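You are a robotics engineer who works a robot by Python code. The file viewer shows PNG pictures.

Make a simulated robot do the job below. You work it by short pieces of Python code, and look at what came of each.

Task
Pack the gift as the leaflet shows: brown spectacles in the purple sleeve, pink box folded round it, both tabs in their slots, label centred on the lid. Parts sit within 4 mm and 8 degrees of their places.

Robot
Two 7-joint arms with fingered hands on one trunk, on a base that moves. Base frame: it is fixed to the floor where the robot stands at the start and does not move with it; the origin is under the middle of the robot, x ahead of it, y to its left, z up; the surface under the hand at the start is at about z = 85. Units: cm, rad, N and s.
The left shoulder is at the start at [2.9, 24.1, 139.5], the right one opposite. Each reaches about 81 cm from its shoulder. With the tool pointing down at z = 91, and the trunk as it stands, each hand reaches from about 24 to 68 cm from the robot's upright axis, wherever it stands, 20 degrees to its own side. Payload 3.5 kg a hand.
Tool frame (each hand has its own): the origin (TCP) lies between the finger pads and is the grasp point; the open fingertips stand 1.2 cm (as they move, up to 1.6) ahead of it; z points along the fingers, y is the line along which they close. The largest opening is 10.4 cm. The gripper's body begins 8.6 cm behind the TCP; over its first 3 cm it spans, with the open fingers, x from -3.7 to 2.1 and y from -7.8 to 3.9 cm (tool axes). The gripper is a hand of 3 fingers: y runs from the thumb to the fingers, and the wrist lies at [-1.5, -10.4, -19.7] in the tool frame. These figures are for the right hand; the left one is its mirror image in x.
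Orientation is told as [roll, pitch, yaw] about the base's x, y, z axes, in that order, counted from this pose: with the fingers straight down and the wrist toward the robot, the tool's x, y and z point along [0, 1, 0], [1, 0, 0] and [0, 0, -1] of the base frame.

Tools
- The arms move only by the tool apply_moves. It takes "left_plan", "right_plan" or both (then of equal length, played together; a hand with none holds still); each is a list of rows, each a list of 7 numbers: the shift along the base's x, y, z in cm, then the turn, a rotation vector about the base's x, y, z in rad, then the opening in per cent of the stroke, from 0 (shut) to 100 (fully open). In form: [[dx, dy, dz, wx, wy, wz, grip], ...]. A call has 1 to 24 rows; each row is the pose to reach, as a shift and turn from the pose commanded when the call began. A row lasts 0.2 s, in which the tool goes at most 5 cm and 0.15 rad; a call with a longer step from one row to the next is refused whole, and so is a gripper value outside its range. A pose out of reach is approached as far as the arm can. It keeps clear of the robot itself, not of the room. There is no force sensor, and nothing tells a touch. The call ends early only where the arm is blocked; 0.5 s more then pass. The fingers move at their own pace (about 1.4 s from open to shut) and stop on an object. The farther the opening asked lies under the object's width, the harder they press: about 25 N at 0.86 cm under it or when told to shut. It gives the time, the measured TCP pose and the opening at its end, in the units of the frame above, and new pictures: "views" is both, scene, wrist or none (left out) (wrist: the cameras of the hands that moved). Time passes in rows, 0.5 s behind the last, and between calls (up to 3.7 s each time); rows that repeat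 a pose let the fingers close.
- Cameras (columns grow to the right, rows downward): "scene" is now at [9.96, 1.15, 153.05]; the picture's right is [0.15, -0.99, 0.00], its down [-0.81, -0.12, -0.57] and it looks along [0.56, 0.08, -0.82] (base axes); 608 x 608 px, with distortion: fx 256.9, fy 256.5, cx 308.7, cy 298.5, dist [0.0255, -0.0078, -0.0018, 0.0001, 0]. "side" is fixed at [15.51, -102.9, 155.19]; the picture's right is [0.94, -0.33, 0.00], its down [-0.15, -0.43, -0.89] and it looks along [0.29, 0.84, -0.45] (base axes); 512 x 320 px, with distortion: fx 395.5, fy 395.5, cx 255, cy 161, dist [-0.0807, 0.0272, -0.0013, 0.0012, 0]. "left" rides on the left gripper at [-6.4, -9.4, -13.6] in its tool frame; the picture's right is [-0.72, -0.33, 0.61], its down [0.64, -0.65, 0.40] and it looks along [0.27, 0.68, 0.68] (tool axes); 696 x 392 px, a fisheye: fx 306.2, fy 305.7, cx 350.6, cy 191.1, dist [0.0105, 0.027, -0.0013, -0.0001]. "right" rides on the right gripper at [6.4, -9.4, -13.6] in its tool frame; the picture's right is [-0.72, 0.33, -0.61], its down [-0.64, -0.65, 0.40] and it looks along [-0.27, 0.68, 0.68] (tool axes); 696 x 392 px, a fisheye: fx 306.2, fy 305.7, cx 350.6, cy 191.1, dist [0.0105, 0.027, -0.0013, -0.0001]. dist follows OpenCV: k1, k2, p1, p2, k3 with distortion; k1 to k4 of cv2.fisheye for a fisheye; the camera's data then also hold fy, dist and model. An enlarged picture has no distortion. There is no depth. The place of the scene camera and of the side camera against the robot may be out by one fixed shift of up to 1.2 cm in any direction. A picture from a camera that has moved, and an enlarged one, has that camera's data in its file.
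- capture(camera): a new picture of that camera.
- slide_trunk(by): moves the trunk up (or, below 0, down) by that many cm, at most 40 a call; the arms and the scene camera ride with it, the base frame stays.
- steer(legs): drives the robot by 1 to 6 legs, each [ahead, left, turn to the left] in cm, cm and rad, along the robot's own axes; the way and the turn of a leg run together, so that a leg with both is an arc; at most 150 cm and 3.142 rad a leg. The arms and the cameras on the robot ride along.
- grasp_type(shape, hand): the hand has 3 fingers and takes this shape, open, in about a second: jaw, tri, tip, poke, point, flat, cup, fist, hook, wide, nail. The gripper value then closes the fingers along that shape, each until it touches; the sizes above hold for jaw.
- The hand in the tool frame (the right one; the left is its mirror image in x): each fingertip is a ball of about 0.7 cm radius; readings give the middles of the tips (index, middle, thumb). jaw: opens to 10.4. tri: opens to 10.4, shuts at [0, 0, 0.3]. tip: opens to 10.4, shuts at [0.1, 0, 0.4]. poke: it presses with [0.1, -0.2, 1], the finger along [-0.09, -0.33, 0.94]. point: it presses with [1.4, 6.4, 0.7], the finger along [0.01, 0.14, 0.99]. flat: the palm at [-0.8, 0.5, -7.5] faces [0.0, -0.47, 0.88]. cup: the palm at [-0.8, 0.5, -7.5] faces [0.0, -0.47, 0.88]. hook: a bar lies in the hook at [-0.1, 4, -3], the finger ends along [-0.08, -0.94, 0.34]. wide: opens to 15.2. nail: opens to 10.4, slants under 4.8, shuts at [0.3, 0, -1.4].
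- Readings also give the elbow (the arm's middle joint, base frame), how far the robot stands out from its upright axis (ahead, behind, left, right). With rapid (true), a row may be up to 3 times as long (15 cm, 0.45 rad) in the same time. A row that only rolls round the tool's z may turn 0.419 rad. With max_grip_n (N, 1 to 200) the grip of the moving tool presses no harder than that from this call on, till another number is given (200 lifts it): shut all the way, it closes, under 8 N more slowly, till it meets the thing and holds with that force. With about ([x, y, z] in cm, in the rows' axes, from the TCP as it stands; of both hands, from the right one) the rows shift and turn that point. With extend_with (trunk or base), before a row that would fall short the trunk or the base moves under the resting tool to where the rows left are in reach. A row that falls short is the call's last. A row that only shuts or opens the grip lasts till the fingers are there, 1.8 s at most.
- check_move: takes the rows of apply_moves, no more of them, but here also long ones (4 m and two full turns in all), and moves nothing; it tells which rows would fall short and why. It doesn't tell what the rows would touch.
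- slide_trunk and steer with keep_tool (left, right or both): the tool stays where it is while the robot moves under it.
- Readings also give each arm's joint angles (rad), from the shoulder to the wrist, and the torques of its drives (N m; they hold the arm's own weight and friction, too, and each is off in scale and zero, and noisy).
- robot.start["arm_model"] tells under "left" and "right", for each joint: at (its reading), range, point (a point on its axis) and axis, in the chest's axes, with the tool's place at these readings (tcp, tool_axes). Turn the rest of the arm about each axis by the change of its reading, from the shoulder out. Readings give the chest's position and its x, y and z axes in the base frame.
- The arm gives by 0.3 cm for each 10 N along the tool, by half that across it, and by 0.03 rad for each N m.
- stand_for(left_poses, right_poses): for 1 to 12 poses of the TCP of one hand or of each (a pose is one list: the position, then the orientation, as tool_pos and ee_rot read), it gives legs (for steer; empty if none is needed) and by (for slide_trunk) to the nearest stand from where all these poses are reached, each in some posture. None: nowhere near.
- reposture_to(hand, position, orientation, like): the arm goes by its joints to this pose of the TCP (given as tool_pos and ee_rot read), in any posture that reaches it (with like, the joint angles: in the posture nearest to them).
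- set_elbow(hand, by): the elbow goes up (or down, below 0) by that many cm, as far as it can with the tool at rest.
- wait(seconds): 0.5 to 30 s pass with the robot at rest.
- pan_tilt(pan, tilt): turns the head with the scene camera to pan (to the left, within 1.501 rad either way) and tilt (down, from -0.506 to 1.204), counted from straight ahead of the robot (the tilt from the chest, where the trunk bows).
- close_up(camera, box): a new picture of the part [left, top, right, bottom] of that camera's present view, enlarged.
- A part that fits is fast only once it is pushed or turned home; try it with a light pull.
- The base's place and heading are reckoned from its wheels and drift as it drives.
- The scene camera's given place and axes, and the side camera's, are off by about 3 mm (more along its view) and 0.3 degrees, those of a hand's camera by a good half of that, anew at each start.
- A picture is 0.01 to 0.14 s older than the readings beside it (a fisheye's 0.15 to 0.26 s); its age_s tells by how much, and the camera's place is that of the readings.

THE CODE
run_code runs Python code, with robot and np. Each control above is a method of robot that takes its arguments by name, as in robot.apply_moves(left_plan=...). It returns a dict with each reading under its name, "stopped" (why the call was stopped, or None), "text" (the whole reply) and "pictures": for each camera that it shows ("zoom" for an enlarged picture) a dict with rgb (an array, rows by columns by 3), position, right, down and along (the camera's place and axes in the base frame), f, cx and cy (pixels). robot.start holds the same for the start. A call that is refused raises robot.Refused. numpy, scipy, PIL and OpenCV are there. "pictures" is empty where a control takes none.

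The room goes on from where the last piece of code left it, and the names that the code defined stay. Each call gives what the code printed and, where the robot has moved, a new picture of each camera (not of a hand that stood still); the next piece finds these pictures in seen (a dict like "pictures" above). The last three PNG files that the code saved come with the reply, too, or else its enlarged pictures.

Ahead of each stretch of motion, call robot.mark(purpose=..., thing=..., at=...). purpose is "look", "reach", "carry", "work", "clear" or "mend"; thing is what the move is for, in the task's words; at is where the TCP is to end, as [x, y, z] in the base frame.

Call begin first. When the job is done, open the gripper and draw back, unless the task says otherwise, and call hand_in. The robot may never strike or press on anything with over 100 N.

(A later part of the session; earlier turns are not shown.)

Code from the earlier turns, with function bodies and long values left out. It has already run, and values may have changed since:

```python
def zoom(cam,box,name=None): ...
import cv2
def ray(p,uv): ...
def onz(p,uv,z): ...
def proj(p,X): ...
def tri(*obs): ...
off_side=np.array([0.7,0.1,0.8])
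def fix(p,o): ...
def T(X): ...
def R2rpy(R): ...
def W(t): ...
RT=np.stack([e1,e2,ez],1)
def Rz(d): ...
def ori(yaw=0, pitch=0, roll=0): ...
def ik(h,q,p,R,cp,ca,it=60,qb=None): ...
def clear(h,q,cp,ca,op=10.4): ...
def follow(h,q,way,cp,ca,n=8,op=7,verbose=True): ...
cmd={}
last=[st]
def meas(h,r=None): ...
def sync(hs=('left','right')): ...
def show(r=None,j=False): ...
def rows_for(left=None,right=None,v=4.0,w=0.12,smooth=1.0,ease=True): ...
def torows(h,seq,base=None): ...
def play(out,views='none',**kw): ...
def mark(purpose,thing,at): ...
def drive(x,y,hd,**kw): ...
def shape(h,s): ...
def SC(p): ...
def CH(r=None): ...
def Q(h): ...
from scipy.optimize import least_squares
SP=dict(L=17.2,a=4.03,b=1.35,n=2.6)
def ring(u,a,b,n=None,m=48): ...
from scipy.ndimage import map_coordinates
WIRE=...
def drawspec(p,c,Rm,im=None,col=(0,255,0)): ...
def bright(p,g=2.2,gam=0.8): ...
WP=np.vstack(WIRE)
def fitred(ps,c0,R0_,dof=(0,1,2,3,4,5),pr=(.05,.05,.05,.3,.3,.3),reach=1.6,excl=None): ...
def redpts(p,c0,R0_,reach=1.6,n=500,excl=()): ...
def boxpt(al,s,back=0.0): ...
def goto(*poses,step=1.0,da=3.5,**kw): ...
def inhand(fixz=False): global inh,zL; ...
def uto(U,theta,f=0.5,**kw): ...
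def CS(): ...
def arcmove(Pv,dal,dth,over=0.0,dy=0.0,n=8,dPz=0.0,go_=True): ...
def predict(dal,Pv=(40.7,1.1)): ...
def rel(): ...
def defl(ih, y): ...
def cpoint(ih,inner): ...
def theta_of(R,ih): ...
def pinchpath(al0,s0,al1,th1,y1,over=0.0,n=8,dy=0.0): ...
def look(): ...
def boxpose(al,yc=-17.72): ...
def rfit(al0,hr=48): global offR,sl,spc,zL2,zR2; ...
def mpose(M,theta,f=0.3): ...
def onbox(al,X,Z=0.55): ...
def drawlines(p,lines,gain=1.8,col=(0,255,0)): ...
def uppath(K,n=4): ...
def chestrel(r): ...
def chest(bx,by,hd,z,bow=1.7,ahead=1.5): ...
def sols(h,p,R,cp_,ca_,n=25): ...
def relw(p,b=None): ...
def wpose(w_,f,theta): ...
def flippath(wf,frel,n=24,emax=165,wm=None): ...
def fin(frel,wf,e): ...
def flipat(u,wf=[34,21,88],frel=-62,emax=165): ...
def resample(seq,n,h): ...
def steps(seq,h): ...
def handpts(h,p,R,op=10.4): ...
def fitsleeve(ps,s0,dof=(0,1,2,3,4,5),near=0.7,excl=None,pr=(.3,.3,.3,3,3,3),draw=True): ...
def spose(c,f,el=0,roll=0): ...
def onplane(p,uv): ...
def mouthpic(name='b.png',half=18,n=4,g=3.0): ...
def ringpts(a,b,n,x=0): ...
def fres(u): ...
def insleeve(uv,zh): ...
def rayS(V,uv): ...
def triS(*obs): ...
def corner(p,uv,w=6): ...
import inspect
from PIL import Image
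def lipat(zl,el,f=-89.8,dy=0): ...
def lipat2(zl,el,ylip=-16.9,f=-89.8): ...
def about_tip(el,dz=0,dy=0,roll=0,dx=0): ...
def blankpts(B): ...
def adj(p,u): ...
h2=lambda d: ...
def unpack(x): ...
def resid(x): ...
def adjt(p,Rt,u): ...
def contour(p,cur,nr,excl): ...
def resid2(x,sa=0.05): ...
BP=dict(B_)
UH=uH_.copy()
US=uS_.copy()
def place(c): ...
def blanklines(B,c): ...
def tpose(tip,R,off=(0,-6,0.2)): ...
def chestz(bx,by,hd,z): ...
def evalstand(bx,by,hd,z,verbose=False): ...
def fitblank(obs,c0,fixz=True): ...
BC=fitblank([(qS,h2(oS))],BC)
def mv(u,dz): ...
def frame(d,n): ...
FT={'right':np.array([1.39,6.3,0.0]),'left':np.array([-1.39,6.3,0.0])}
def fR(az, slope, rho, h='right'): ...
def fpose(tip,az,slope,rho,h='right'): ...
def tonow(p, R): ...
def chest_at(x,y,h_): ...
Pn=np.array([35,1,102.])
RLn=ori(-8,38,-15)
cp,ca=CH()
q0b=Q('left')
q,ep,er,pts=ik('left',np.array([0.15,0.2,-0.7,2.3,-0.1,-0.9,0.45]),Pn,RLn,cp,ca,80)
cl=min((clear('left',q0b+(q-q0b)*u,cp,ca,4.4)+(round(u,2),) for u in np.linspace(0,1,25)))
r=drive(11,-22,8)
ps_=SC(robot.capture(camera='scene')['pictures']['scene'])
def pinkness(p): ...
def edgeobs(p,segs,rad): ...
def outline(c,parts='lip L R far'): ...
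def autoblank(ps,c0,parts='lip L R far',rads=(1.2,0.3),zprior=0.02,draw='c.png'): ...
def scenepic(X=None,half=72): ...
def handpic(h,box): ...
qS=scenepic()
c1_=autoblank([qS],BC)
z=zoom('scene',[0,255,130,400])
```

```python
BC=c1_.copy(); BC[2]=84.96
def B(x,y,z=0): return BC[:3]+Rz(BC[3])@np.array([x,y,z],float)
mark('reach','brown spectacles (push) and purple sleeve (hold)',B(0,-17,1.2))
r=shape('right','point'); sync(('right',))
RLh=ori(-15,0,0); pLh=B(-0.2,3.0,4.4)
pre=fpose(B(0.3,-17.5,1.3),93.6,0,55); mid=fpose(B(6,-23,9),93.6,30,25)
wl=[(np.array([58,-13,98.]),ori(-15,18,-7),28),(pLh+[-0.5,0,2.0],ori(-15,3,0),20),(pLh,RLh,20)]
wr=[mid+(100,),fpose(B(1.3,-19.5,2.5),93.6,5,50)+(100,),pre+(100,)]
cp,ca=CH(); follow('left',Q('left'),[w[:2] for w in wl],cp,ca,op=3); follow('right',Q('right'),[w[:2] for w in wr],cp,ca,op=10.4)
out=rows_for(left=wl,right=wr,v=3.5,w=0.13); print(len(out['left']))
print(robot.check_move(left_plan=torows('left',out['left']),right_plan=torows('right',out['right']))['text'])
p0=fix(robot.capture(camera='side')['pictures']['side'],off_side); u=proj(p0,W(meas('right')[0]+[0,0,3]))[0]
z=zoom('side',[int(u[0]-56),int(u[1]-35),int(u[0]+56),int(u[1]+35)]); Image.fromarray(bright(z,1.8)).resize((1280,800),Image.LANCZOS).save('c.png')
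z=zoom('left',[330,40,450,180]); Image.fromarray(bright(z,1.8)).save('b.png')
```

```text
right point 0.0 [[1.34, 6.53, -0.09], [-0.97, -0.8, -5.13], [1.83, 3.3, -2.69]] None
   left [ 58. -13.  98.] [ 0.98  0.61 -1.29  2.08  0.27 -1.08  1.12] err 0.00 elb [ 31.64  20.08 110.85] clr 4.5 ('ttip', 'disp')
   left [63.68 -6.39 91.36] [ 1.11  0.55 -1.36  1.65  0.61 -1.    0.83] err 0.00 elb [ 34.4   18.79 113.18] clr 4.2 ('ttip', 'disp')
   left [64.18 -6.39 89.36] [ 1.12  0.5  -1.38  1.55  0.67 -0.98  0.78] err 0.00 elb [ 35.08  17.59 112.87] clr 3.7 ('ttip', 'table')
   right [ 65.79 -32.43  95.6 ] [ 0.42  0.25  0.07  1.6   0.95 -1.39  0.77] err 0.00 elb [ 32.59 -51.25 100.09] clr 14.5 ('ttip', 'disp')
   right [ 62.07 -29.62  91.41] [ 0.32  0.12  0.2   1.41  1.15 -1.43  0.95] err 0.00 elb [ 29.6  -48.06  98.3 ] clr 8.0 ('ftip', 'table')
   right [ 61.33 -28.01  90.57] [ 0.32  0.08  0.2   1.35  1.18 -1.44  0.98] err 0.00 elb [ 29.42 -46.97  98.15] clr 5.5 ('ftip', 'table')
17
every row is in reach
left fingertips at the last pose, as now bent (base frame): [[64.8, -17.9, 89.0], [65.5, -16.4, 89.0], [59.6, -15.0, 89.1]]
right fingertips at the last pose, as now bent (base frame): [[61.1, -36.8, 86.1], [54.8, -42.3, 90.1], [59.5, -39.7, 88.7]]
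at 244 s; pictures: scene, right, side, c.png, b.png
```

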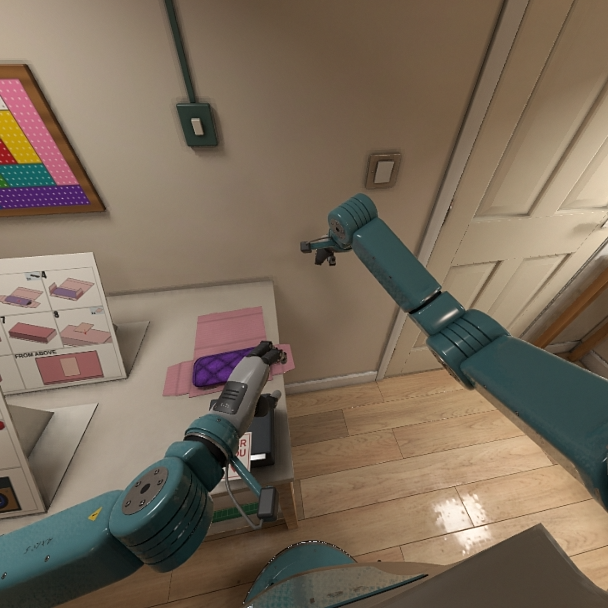

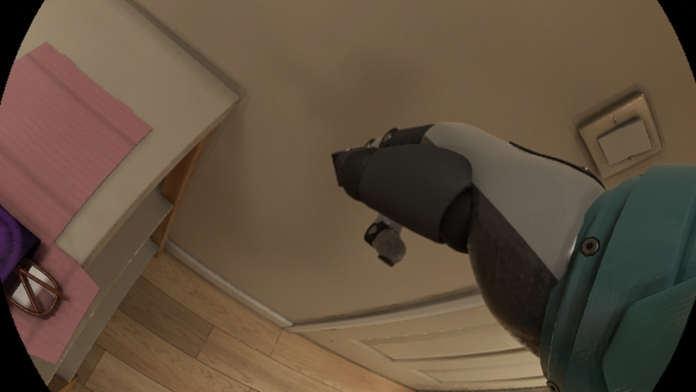

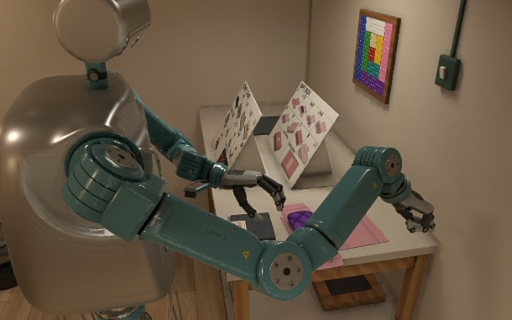

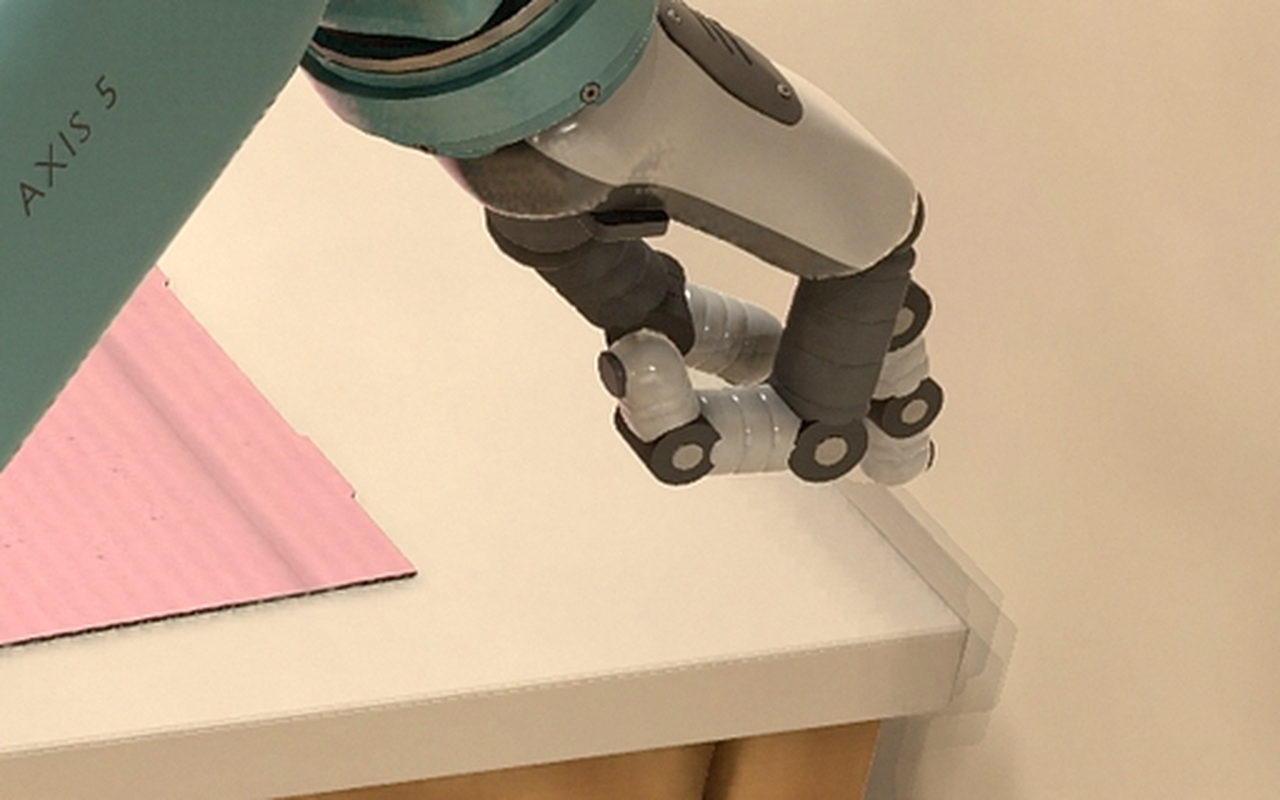

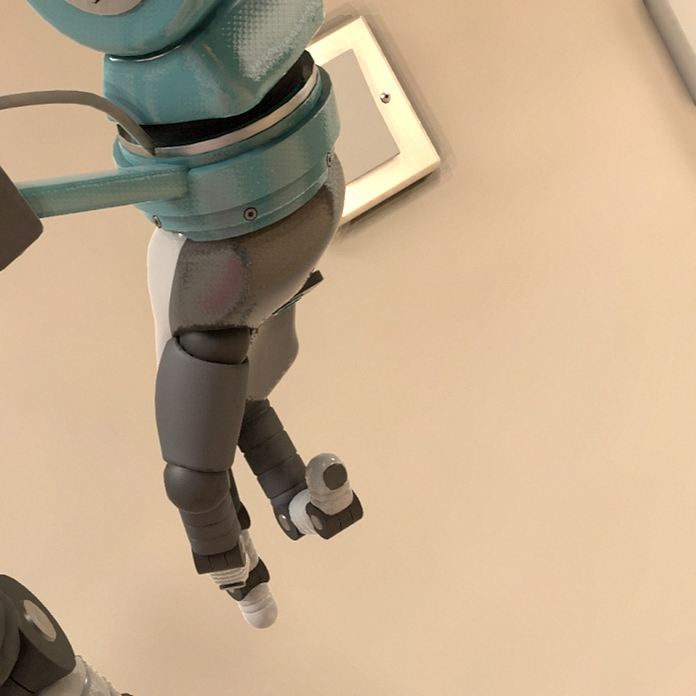

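```python
FT['right']=np.array([1.34,6.53,-0.09])
pre=fpose(B(0.3,-16.8,1.4),93.6,2,80); mid=fpose(B(6,-23,9),93.6,35,35)
wr=[mid+(100,),fpose(B(1.3,-19,2.8),93.6,8,72)+(100,),pre+(100,)]
q=follow('right',Q('right'),[w[:2] for w in wr]+[fpose(B(0,-7.5,1.15),93.6,2,80)],cp,ca,op=10.4)
out=rows_for(left=wl,right=wr,v=3.5,w=0.13); print(len(out['left']))
t_=robot.check_move(left_plan=torows('left',out['left']),right_plan=torows('right',out['right']))['text']; print(t_)
if t_.startswith('every row'):
    r=play(out); show(j=True)
    qS=scenepic(); Image.fromarray(bright(qS,1.4)).resize((1216,1216),Image.LANCZOS).save('a.png')
```

```text
right [ 65.9  -31.52  96.58] [ 0.48  0.21  0.03  1.66  0.77 -1.54  1.  ] err 0.00 elb [ 34.16 -49.8  100.65] clr 14.2 ('ttip', 'disp')
   right [ 63.8  -28.49  93.57] [ 0.48  0.07  0.21  1.38  0.94 -1.68  1.37] err 0.00 elb [ 33.77 -46.04 100.05] clr 7.7 ('ftip', 'table')
   right [ 63.53 -26.9   92.53] [ 0.51  0.04  0.24  1.26  0.98 -1.69  1.42] err 0.00 elb [ 34.37 -45.05 100.38] clr 5.1 ('ftip', 'table')
   right [ 62.64 -17.63  92.28] [ 0.5  -0.12  0.13  1.27  0.87 -1.56  1.49] err 0.00 elb [ 33.4  -40.16 100.34] clr 1.7 ('fing', 'table')
19
every row is in reach
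left fingertips at the last pose, as now bent (base frame): [[64.8, -17.9, 89.0], [65.5, -16.4, 89.0], [59.6, -15.0, 89.1]]
right fingertips at the last pose, as now bent (base frame): [[61.0, -36.0, 86.4], [57.1, -41.5, 92.6], [60.7, -38.9, 89.4]]
t 248.1 stopped None base [ 10.6  -22.55] 7.9 chest z 126.81
  left [64.07 -6.24 89.57] [-14.95  -0.06  -0.11] w 2.2 err [-0.11  0.15  0.21] 0.002 elb [ 34.9   17.42 112.76]
     q [ 1.11  0.5  -1.37  1.55  0.67 -0.98  0.77] tq [12.86  0.8   6.05  2.17 -0.36  0.59 -0.01] tips [[-0.57, 1.68, 0.22], [1.12, 1.84, 0.32], [0.08, -1.8, 0.28]]
  right [ 63.4  -26.84  92.65] [ 35.3  -78.55 120.38] w 9.64 err [-0.13  0.05  0.12] 0.004 elb [ 34.33 -49.76 100.55]
     q [ 0.5   0.22 -0.04  1.25  1.24 -1.51  1.52] tq [10.69  1.89  1.5   4.99  0.55  0.13 -0.11] tips [[1.29, 6.24, 0.0], [-1.04, -0.73, -5.68], [1.76, 3.06, -2.68]]
at 248 s; pictures: scene, right, left, side, a.png
```

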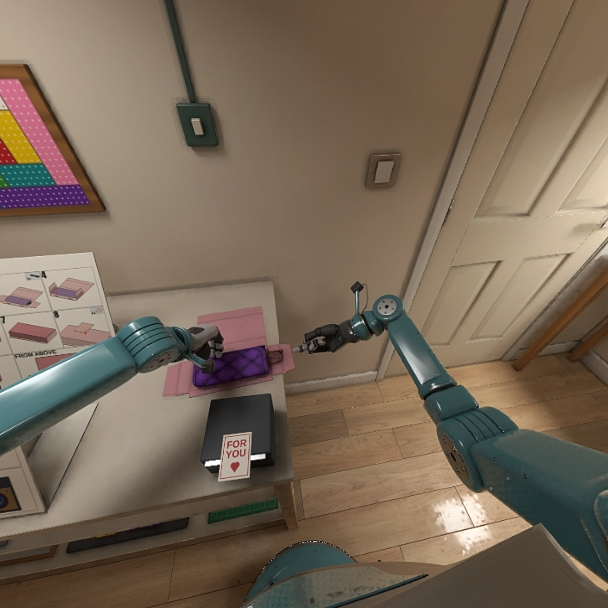

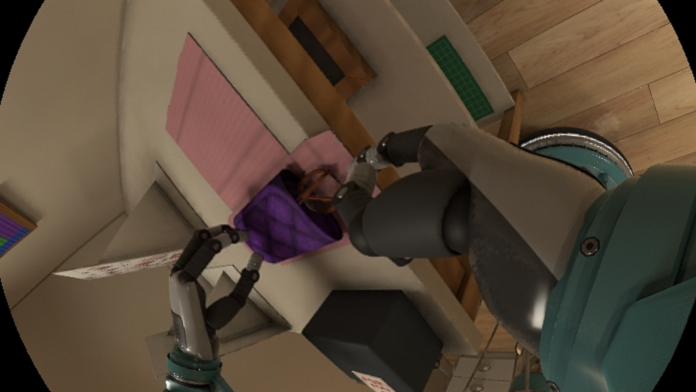

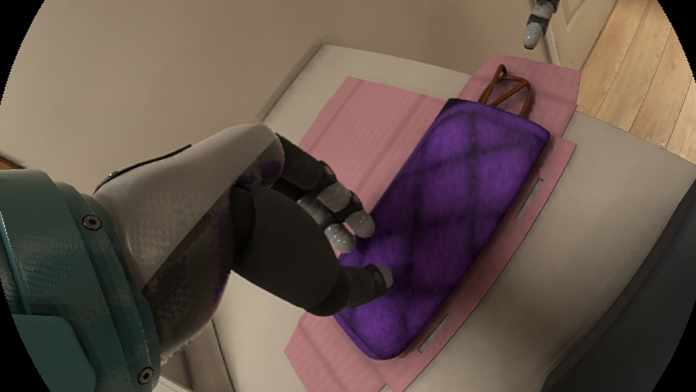

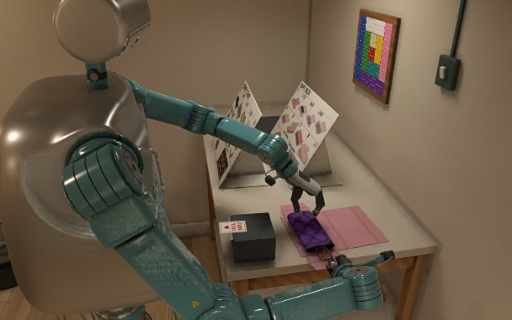

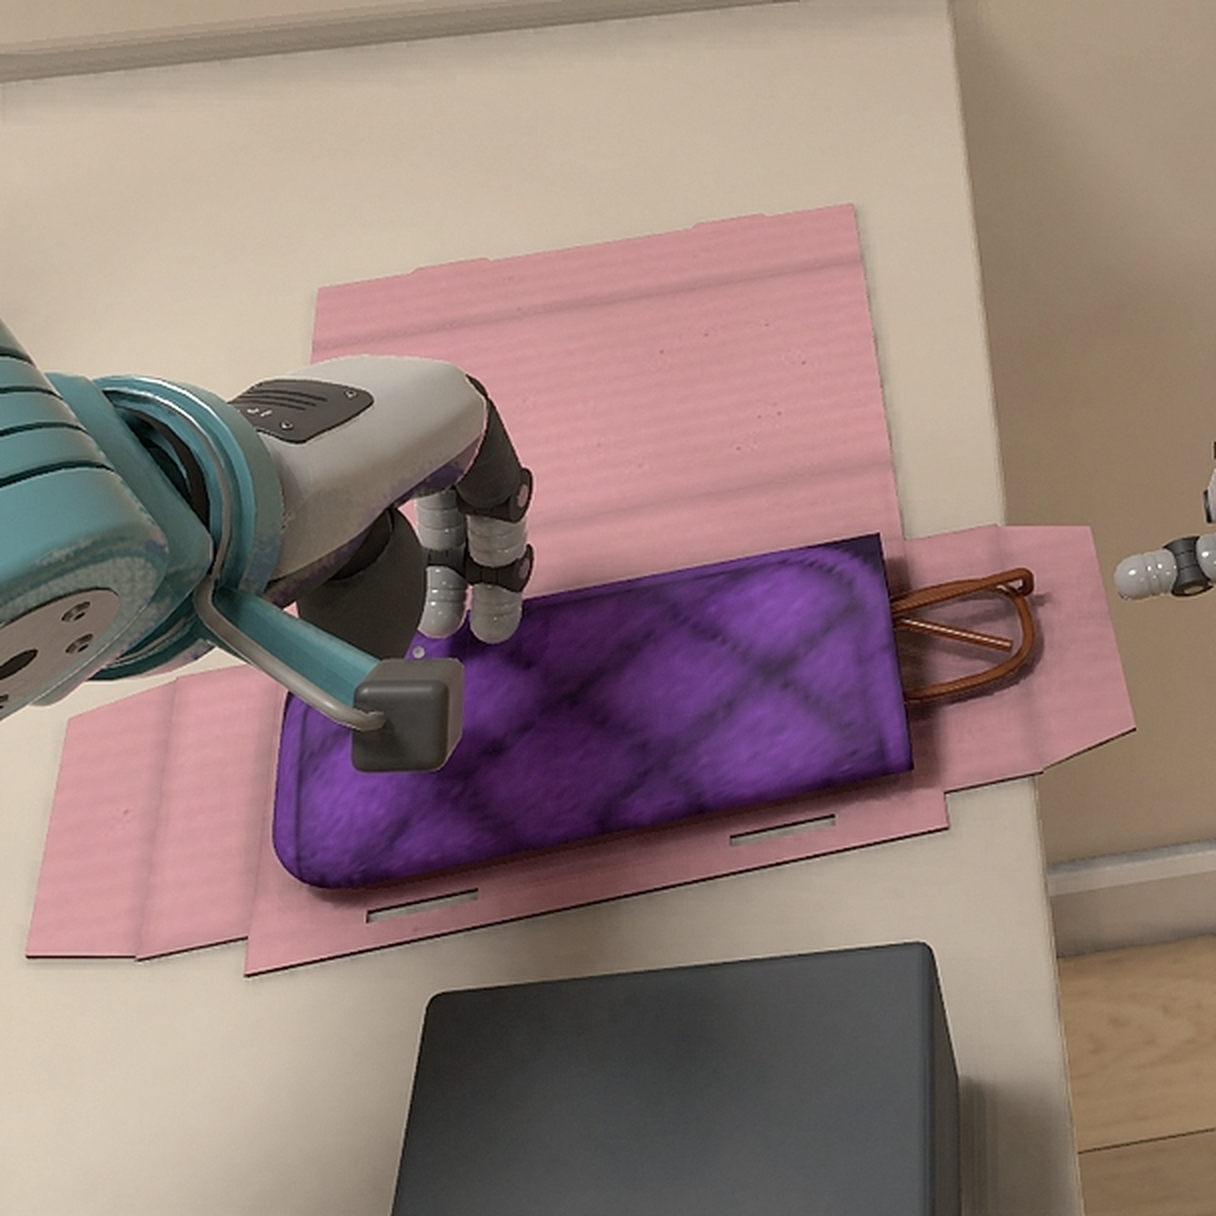

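```python
def pnp(p,c,parts='lip L R far',rads=(0.8,0.25),sp=0.25,sa=0.006):
    q=p; u=np.zeros(6)
    for rad in rads:
        s_=q['f']/np.linalg.norm(W(c[:3])-q['position']); o=edgeobs(q,outline(c,parts),max(3,rad*s_))
        X=np.array([k[0] for k in o]); uv=np.array([k[1] for k in o]); n=np.array([k[2] for k in o])
        f=lambda u:np.r_[((proj(adj(p,u),W(X))-uv)*n).sum(1)/s_*15,u[:3]/sp,u[3:]/sa]
        s=least_squares(f,u+1e-6,loss='soft_l1',x_scale=[1,1,1,.02,.02,.02]); u=s.x; q=adj(p,u)
    print('pnp n',len(o),'shift',T(u[:3]),'rot deg',np.degrees(T(u[3:])),'med %.2f mm'%(np.median(np.abs(s.fun[:-6]))/1.5)); return q
zL_=handpic('left',[280,0,620,392]); zR_=handpic('right',[150,20,420,290]); 
BC=autoblank([qS],BC,draw=None); BC[2]=84.96
qS2=pnp(qS,BC); qL=pnp(zL_,BC); qR=pnp(zR_,BC)
Image.fromarray(np.hstack([drawlines(q,blanklines(BP,BC),1.4) for q in (qL,qR)])).save('c.png')
Rd=Rz(BC[3]-90); cur=fitsleeve([qS2,qL,qR],(B(-0.2,-9.0,1.16),Rd),near=0.35,excl=[[(0,0,270,390)],[(0,300,330,600)],[]])
cs_=cur[0]+cur[1]@[-8.95,0,0]; print('sleeve rel',Rz(-BC[3])@(cs_-BC[:3]),np.degrees(np.arctan2(cur[1][1,0],cur[1][0,0]))+90-BC[3])
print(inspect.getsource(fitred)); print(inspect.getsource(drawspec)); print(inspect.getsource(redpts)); print({k:v for k,v in WIRE.items()} if isinstance(WIRE,dict) else type(WIRE)); print(WP.min(0),WP.max(0))
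```

```text
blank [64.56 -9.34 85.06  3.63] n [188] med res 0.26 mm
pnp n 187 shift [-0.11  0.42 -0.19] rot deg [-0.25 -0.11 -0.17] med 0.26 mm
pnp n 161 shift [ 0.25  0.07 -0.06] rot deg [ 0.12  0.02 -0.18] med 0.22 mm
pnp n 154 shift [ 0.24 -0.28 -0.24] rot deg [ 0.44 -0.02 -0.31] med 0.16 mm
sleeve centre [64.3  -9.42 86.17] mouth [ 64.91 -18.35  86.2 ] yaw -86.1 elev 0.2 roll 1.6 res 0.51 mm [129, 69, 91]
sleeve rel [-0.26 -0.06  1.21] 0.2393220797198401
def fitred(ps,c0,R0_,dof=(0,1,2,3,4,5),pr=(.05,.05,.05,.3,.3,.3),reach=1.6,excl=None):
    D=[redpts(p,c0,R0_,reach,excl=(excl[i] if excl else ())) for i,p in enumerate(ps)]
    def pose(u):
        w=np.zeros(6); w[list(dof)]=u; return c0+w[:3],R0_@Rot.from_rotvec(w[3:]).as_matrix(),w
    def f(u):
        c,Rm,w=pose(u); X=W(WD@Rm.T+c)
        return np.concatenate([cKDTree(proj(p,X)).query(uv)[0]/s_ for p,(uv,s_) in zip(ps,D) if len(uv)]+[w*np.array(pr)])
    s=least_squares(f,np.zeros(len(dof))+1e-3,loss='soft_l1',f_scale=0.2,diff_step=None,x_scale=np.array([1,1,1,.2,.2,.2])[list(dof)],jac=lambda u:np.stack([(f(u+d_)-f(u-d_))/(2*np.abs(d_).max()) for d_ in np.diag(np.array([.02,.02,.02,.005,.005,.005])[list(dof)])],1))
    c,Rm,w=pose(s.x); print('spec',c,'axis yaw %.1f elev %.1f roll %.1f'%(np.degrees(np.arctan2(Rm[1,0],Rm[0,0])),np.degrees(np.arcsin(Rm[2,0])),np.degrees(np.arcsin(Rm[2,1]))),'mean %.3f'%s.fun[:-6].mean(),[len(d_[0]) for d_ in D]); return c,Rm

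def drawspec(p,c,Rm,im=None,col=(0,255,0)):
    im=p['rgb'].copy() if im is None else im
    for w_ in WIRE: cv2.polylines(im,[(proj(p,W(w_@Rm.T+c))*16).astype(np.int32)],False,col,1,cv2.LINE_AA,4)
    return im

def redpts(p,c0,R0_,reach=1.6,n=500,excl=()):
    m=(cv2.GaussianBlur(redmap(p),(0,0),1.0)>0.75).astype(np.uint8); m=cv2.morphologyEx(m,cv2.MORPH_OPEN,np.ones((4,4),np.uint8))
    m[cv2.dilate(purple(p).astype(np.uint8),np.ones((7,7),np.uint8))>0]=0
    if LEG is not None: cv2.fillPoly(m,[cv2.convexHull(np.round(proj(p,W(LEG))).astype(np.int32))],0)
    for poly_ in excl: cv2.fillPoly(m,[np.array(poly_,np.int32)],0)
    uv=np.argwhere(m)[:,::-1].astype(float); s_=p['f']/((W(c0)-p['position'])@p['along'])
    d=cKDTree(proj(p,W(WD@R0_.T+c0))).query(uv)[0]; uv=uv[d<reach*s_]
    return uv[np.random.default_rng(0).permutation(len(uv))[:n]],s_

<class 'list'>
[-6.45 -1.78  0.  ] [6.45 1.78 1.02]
at 248 s; pictures: c.png
```

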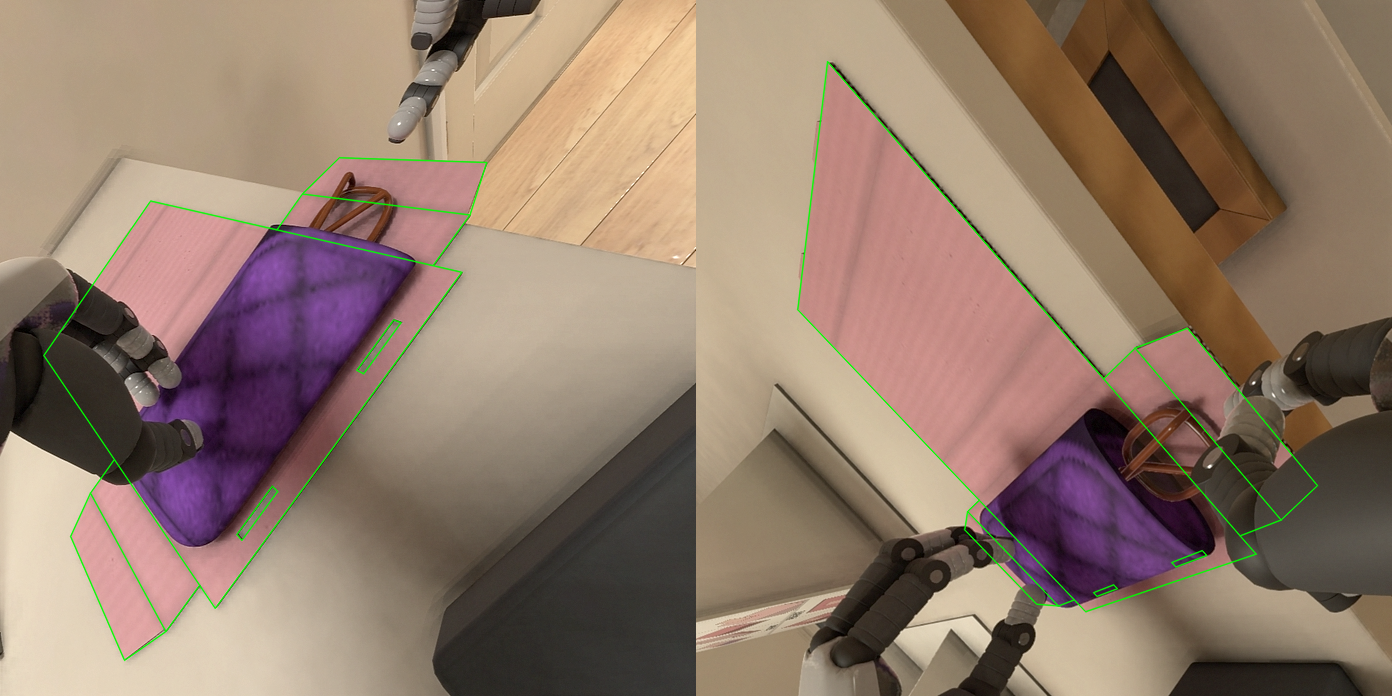

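```python
def like(z,z0,q):   # apply to picture z the correction that took z0 to q
    C0=np.stack([z0[k] for k in('right','down','along')],1); C1=np.stack([q[k] for k in('right','down','along')],1); Rr=C1@np.linalg.inv(C0)
    o=dict(z); o['position']=z['position']+q['position']-z0['position']
    for k in('right','down','along'): o[k]=Rr@z[k]
    return o
def tipw(h,i=0):
    p,R=meas(h); return p+R@np.array(last[0][h+'_fingertips'][i])
def toB(X): return Rz(-BC[3])@(np.array(X)-BC[:3])
mS=like(scenepic(B(0,-13,1),30),qS,qS2); mL=like(handpic('left',[460,20,570,130]),zL_,qL); mR=like(handpic('right',[275,135,395,255]),zR_,qR)
ims=[]
for p in (mS,mL,mR):
    im=np.ascontiguousarray(bright(p,1.5)); uv=proj(p,W(tipw('right')))[0]; rr=0.7*p['f']/np.linalg.norm(W(tipw('right'))-p['position'])
    cv2.circle(im,(int(uv[0]),int(uv[1])),int(rr),(0,255,0),1,cv2.LINE_AA)
    rg_=proj(p,W(ring(0,SP['a'],SP['b'])@cur[1].T+cur[0])); cv2.polylines(im,[np.round(rg_*8).astype(np.int32)],True,(255,255,0),1,cv2.LINE_AA,3)
    ims.append(im); print(im.shape,uv,rr)
for im,n in zip(ims,'abc'): Image.fromarray(im).resize((im.shape[1]*3//2,im.shape[0]*3//2),Image.LANCZOS).save(n+'.png')
print(toB(tipw('right')))
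```

```text
(608, 608, 3) [451.61 258.07] 26.470414299868704
(696, 696, 3) [431.64 168.51] 31.75961930653855
(696, 696, 3) [486.59 238.91] 55.959054172013644
[  0.06 -16.72   1.8 ]
at 248 s; pictures: a.png, b.png, c.png
```

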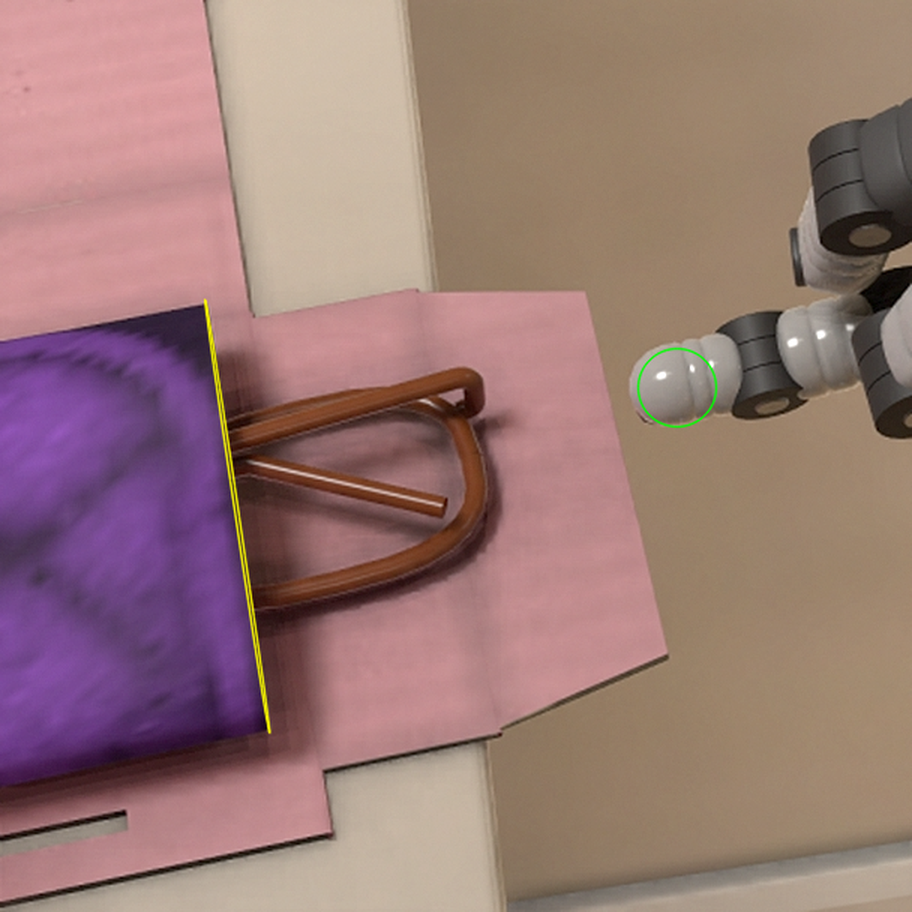

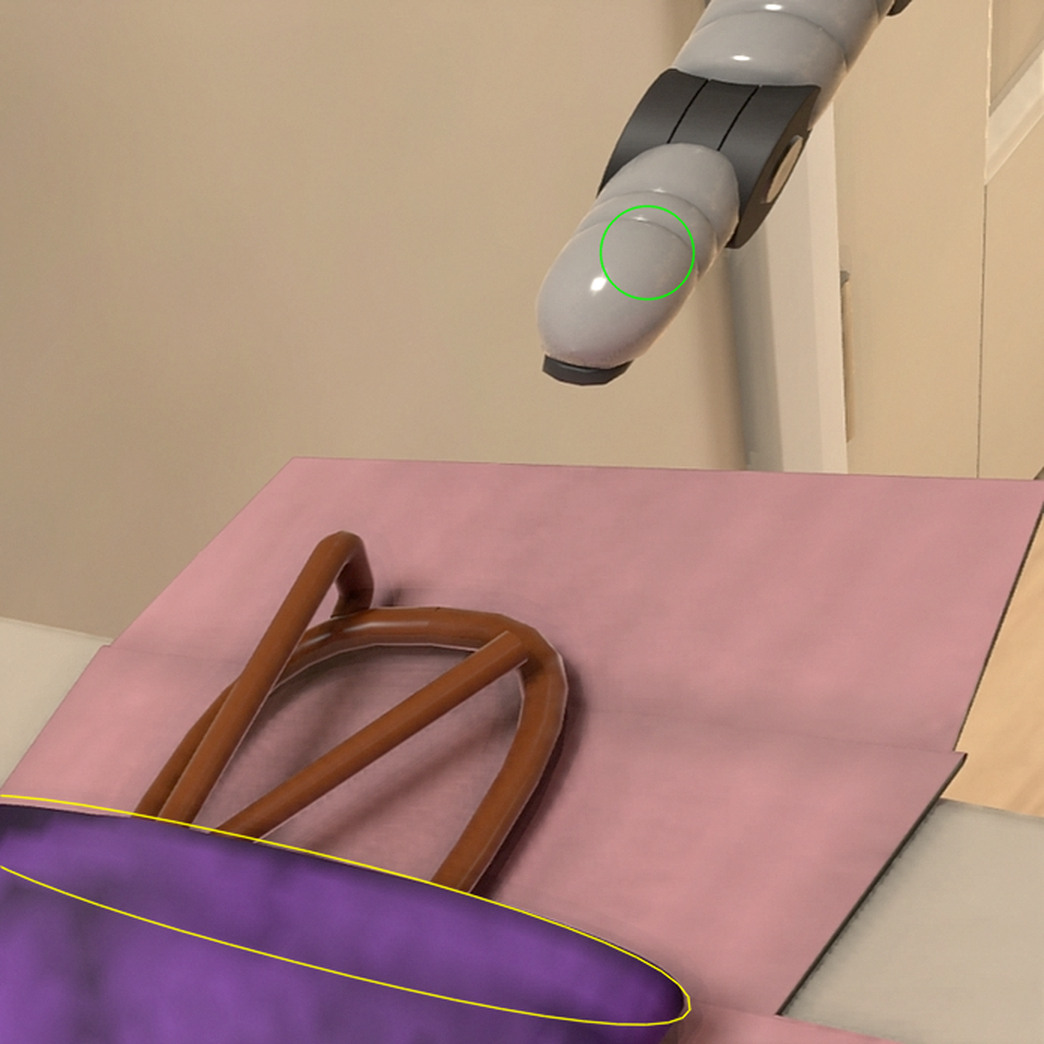

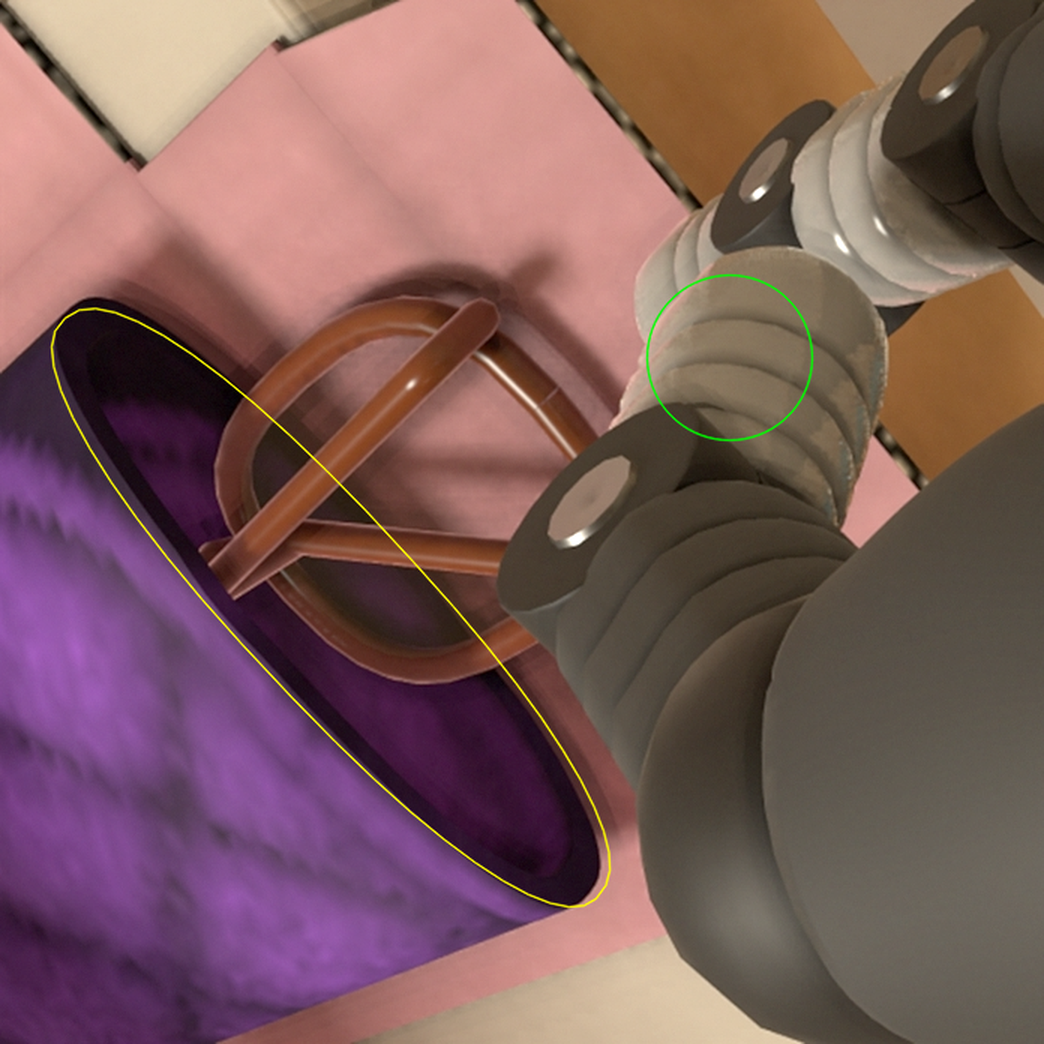

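```python
k=1/1.5
X,e=tri((mS,np.array([672,385])*k),(mL,np.array([598,307])*k)); print('ball',toB(X:=T(X)),e,'kin',toB(tipw('right')))
tipB=toB(X)
print('cam L',toB(T(mL['position'])),'cam R',toB(T(mR['position'])),'cam S',toB(T(mS['position'])),mL['f'])
for n,o in {'hinge top':((mS,(468,378)),(mL,(343,548)),(mR,(484,316))),'hinge foot':((mS,(468,410)),(mL,(352,603))),'temple end':((mS,(444,507)),(mL,(520,644)))}.items():
    X,e=tri(*[(p,np.array(u)*k) for p,u in o]); print(n,toB(T(X)),e)
for n,(p,u) in {'rim bottom S':(mS,(300,592)),'rim top S':(mS,(370,397)),'rim end S':(mS,(476,480)),'rim bottom L':(mL,(490,825)),'rim end L':(mL,(440,625))}.items():
    print(n,toB(T(onz(p,np.array(u)*k,BC[2]+0.55))))
print('mouth',toB(cur[0]))
print(WIRE[0][::3].round(2)); print([w.shape for w in WIRE]); print(WIRE[-1].round(2))
```

```text
ball [  0.62 -16.71   1.12] [0.01 0.01] kin [  0.06 -16.72   1.8 ]
cam L [-10.9    0.24  18.13] cam R [  3.19 -32.03  16.51] cam S [-39.79 -10.46  57.57] 1178.4
hinge top [  1.55 -13.45   0.99] [0.21 0.1  0.21]
hinge foot [  1.36 -13.19   0.55] [0.03 0.03]
temple end [ -1.01 -12.45   1.17] [0.01 0.01]
rim bottom S [-1.68 -9.85  0.55]
rim top S [  1.99 -11.55   0.55]
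rim end S [ -0.15 -13.09   0.55]
rim bottom L [ -1.6  -10.76   0.55]
rim end L [  0.28 -13.04   0.55]
mouth [-0.22 -9.01  1.24]
[[ 6.22  0.    0.  ]
 [ 6.14  0.77  0.  ]
 [ 5.7   1.38  0.  ]
 [ 4.99  1.68  0.  ]
 [ 4.23  1.77  0.  ]
 [ 3.46  1.78  0.  ]
 [ 2.68  1.76  0.  ]
 [ 1.92  1.65  0.  ]
 [ 1.24  1.3   0.  ]
 [ 0.86  0.64  0.  ]
 [ 0.82 -0.13  0.  ]
 [ 0.94 -0.89  0.  ]
 [ 1.45 -1.45  0.  ]
 [ 2.17 -1.7   0.  ]
 [ 2.94 -1.77  0.  ]
 [ 3.71 -1.78  0.  ]
 [ 4.49 -1.75  0.  ]
 [ 5.24 -1.61  0.  ]
 [ 5.9  -1.21  0.  ]
 [ 6.2  -0.51  0.  ]]
[(60, 3), (60, 3), (69, 3), (67, 3), (10, 3)]
[[-0.85  0.9   0.  ]
 [-0.64  0.98  0.  ]
 [-0.42  1.05  0.  ]
 [-0.21  1.12  0.  ]
 [ 0.    1.2   0.  ]
 [ 0.    1.2   0.  ]
 [ 0.21  1.12  0.  ]
 [ 0.42  1.05  0.  ]
 [ 0.64  0.98  0.  ]
 [ 0.85  0.9   0.  ]]
at 248 s; pictures: none, as the robot has not moved
```

```python
def fitball(obs,X0,r=0.72,fixr=0.02):
    def f(u):
        o=[]
        for p,uv in obs:
            v=ray(p,np.array(uv,float)); d=W(u[:3])-p['position']; o.append(np.linalg.norm(np.cross(v,d),axis=1)-u[3])
        return np.concatenate(o+[[(u[3]-r)*0.03/fixr]])
    s=least_squares(f,np.r_[X0,r]); print('ball',toB(s.x[:3]),'r %.2f'%s.x[3],s.fun.round(2)); return s.x[:3]
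ob=[(mS,np.array([(630,385),(640,358),(660,345),(640,413),(662,425)])*k),(mL,np.array([(538,312),(543,287),(556,262),(544,343),(634,358),(658,337)])*k),(mR,np.array([(636,290),(642,268),(655,250),(637,315),(641,335)])*k)]
Xb=fitball(ob,tipw('right')); fitball(ob[:2],tipw('right')); fitball(ob[::2],tipw('right')); fitball(ob[1:],tipw('right'))
print(robot.check_move(right_plan=[[0,0,0,0,0,0,100]])['text']); print(W(tipw('right')))
p0=fix(robot.capture(camera='side')['pictures']['side'],off_side); u=proj(p0,W(B(0,-12,1)))[0]
zD=fix(zoom('side',[int(u[0]-64),int(u[1]-45),int(u[0]+64),int(u[1]+35)]),off_side); Image.fromarray(bright(zD,1.6)).resize((1280,800),Image.LANCZOS).save('c.png')
```

```text
ball [  0.4  -16.65   1.41] r 0.71 [-0.01  0.    0.01 -0.01 -0.02 -0.04 -0.04 -0.04 -0.01  0.03 -0.01  0.03  0.03  0.02  0.01  0.01 -0.02]
ball [  0.39 -16.65   1.41] r 0.70 [ 0.    0.02  0.02 -0.01 -0.03 -0.02 -0.02 -0.02  0.01  0.03 -0.02 -0.02]
ball [  0.42 -16.66   1.41] r 0.72 [-0.01 -0.01 -0.02  0.01 -0.01  0.01  0.01 -0.   -0.    0.01 -0.01]
ball [  0.39 -16.63   1.4 ] r 0.71 [-0.04 -0.04 -0.03 -0.02  0.02 -0.03  0.02  0.04  0.03  0.    0.01 -0.02]
every row is in reach
right fingertips at the last pose, as now bent (base frame): [[60.9, -35.9, 86.6], [57.0, -42.0, 92.5], [60.7, -38.9, 89.6]]
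[ 60.8  -35.98  86.76]
at 248 s; pictures: scene, side, c.png
```

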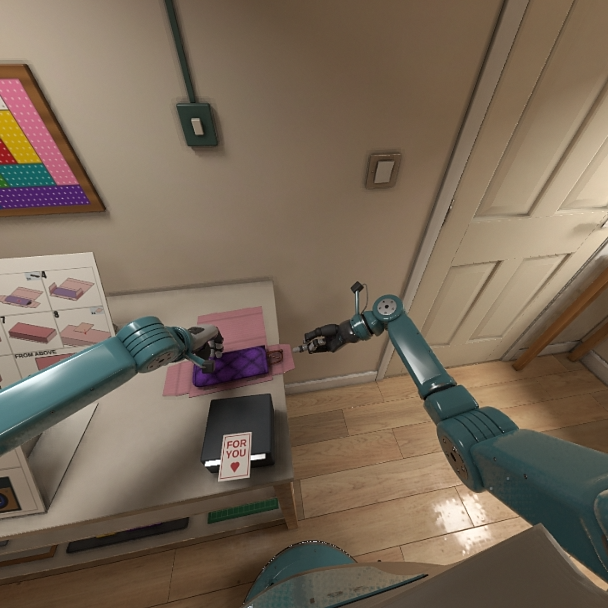

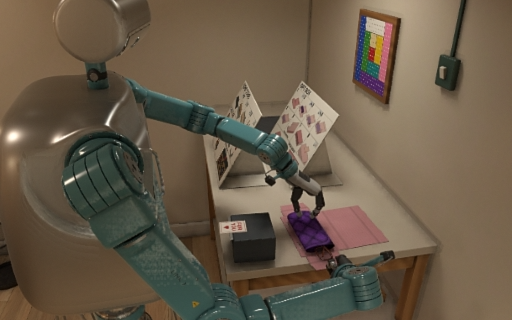

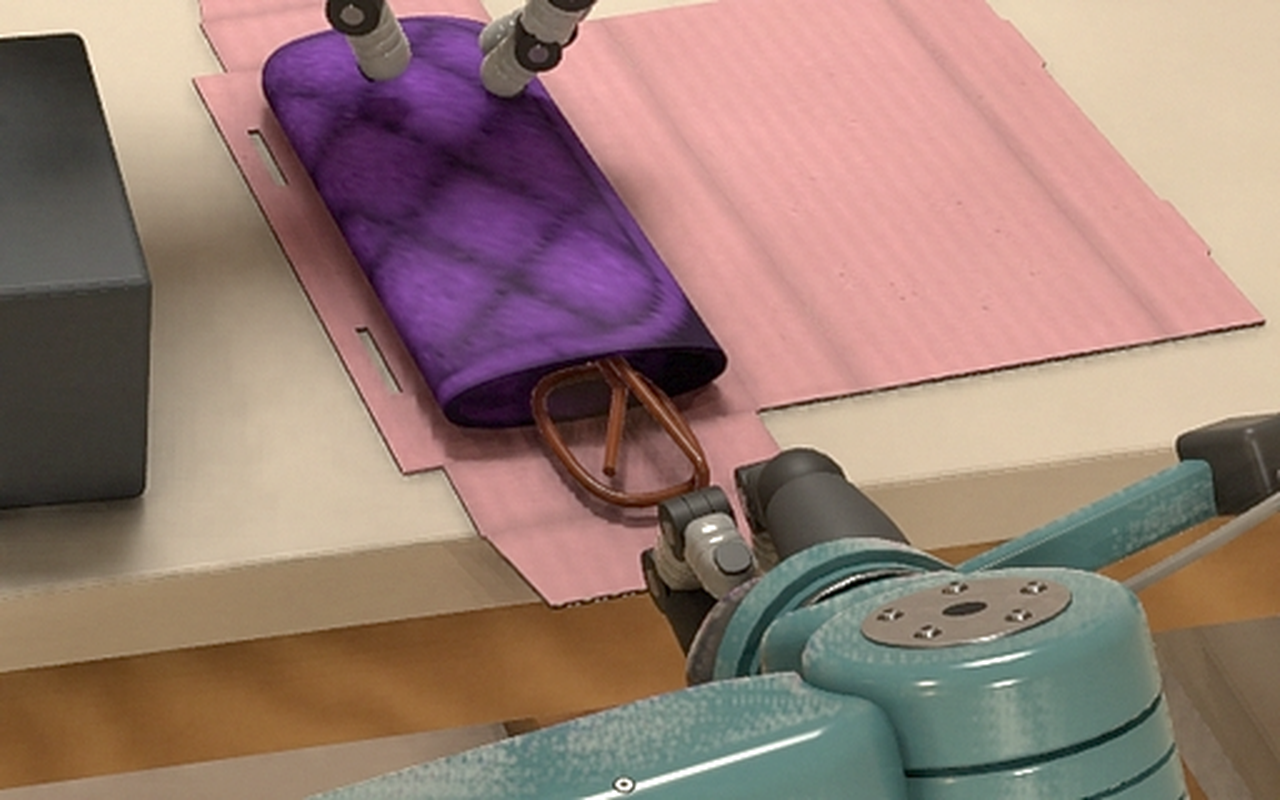

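```python
ballB=toB(Xb); pR0,RR0=cmd['right']; pR0=pR0.copy(); errR0=meas('right')[0]-pR0
def fing(x,y,z): return (pR0+Rz(BC[3])@(np.array([x,y,z])-ballB),RR0,100)
pL0,RL0=cmd['left']; pLp=pL0+[-0.15,0,-1.45]
sl_=[(pL0+(pLp-pL0)*u,RL0,20) for u in (0.4,0.75,0.92,1,1,1,1,1,1,1)]
sr_=[fing(0.35,-16.3,1.38),fing(0.25,-15.6,1.32),fing(0.2,-15.0,1.28),fing(0.2,-14.5,1.25),fing(0.22,-13.9,1.25),fing(0.3,-13.1,1.25),fing(0.35,-12.3,1.25),fing(0.35,-11.6,1.25),fing(0.32,-11.1,1.25),fing(0.3,-10.8,1.25)]
mark('work','brown spectacles (push into the purple sleeve)',fing(-0.2,-7.5,1.27)[0])
r=play({'left':sl_,'right':sr_}); show(j=True)
def threepics():
    global qS,qS2,zL_,qL,zR_,qR
    qS=scenepic(); zL_=handpic('left',[280,0,620,392]); zR_=handpic('right',[150,20,420,290])
    qS2=pnp(qS,BC); qL=pnp(zL_,BC); qR=pnp(zR_,BC)
threepics()
mS=like(scenepic(B(0,-10,1),24),qS,qS2); mL=like(handpic('left',[460,30,570,140]),zL_,qL); mR=like(handpic('right',[295,115,415,235]),zR_,qR)
def drawm(X):
  for p,n in zip((mS,mL,mR),'abc'):
    im=np.ascontiguousarray(bright(p,1.6)); v=W(X)-p['position']; v/=np.linalg.norm(v); a=np.cross(v,[0,0,1]); a/=np.linalg.norm(a); b=np.cross(v,a); t=np.linspace(0,2*np.pi,40)[:,None]
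    for L,col in ((W(X)+0.71*(np.cos(t)*a+np.sin(t)*b),(0,255,0)),(W(ring(0,SP['a'],SP['b'])@cur[1].T+cur[0]),(255,255,0))):
        cv2.polylines(im,[np.round(proj(p,L)*8).astype(np.int32)],True,col,1,cv2.LINE_AA,3)
    Image.fromarray(im).resize((im.shape[1]*3//2,im.shape[0]*3//2),Image.LANCZOS).save(n+'.png')
Xp=B(0.3,-10.8,1.25)+(meas('right')[0]-cmd['right'][0]-errR0); print(toB(Xp)); drawm(Xp)
```

```text
t 250.5 stopped None base [ 10.6  -22.55] 7.9 chest z 126.64
  left [64.22 -6.42 88.7 ] [-15.18   0.29  -0.23] w 2.04 err [ 0.19 -0.03  0.79] 0.007 elb [ 34.78  17.42 112.24]
     q [ 1.1   0.5  -1.37  1.54  0.66 -0.96  0.77] tq [ 5.5   0.8   0.97  1.07  0.42 -0.29 -0.03] tips [[-0.64, 1.7, 0.36], [1.05, 1.64, 0.42], [0.08, -1.8, 0.28]]
  right [ 63.12 -21.01  92.49] [ 34.95 -78.67 119.86] w 9.64 err [0.07 0.05 0.12] 0.006 elb [ 34.6  -49.01 100.59]
     q [ 0.51  0.21 -0.22  1.27  1.27 -1.36  1.61] tq [10.54  0.94  1.74  5.11  0.61  0.23 -0.12] tips [[1.29, 6.24, 0.0], [-1.04, -0.73, -5.68], [1.76, 3.06, -2.68]]
pnp n 170 shift [-0.05  0.26 -0.12] rot deg [-0.16 -0.04 -0.09] med 0.23 mm
pnp n 157 shift [0.18 0.02 0.02] rot deg [ 0.14  0.14 -0.24] med 0.20 mm
pnp n 132 shift [ 0.27 -0.02 -0.27] rot deg [ 0.59  0.14 -0.19] med 0.17 mm
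[  0.49 -10.81   1.25]
at 250 s; pictures: scene, right, left, side, a.png, b.png, c.png
```

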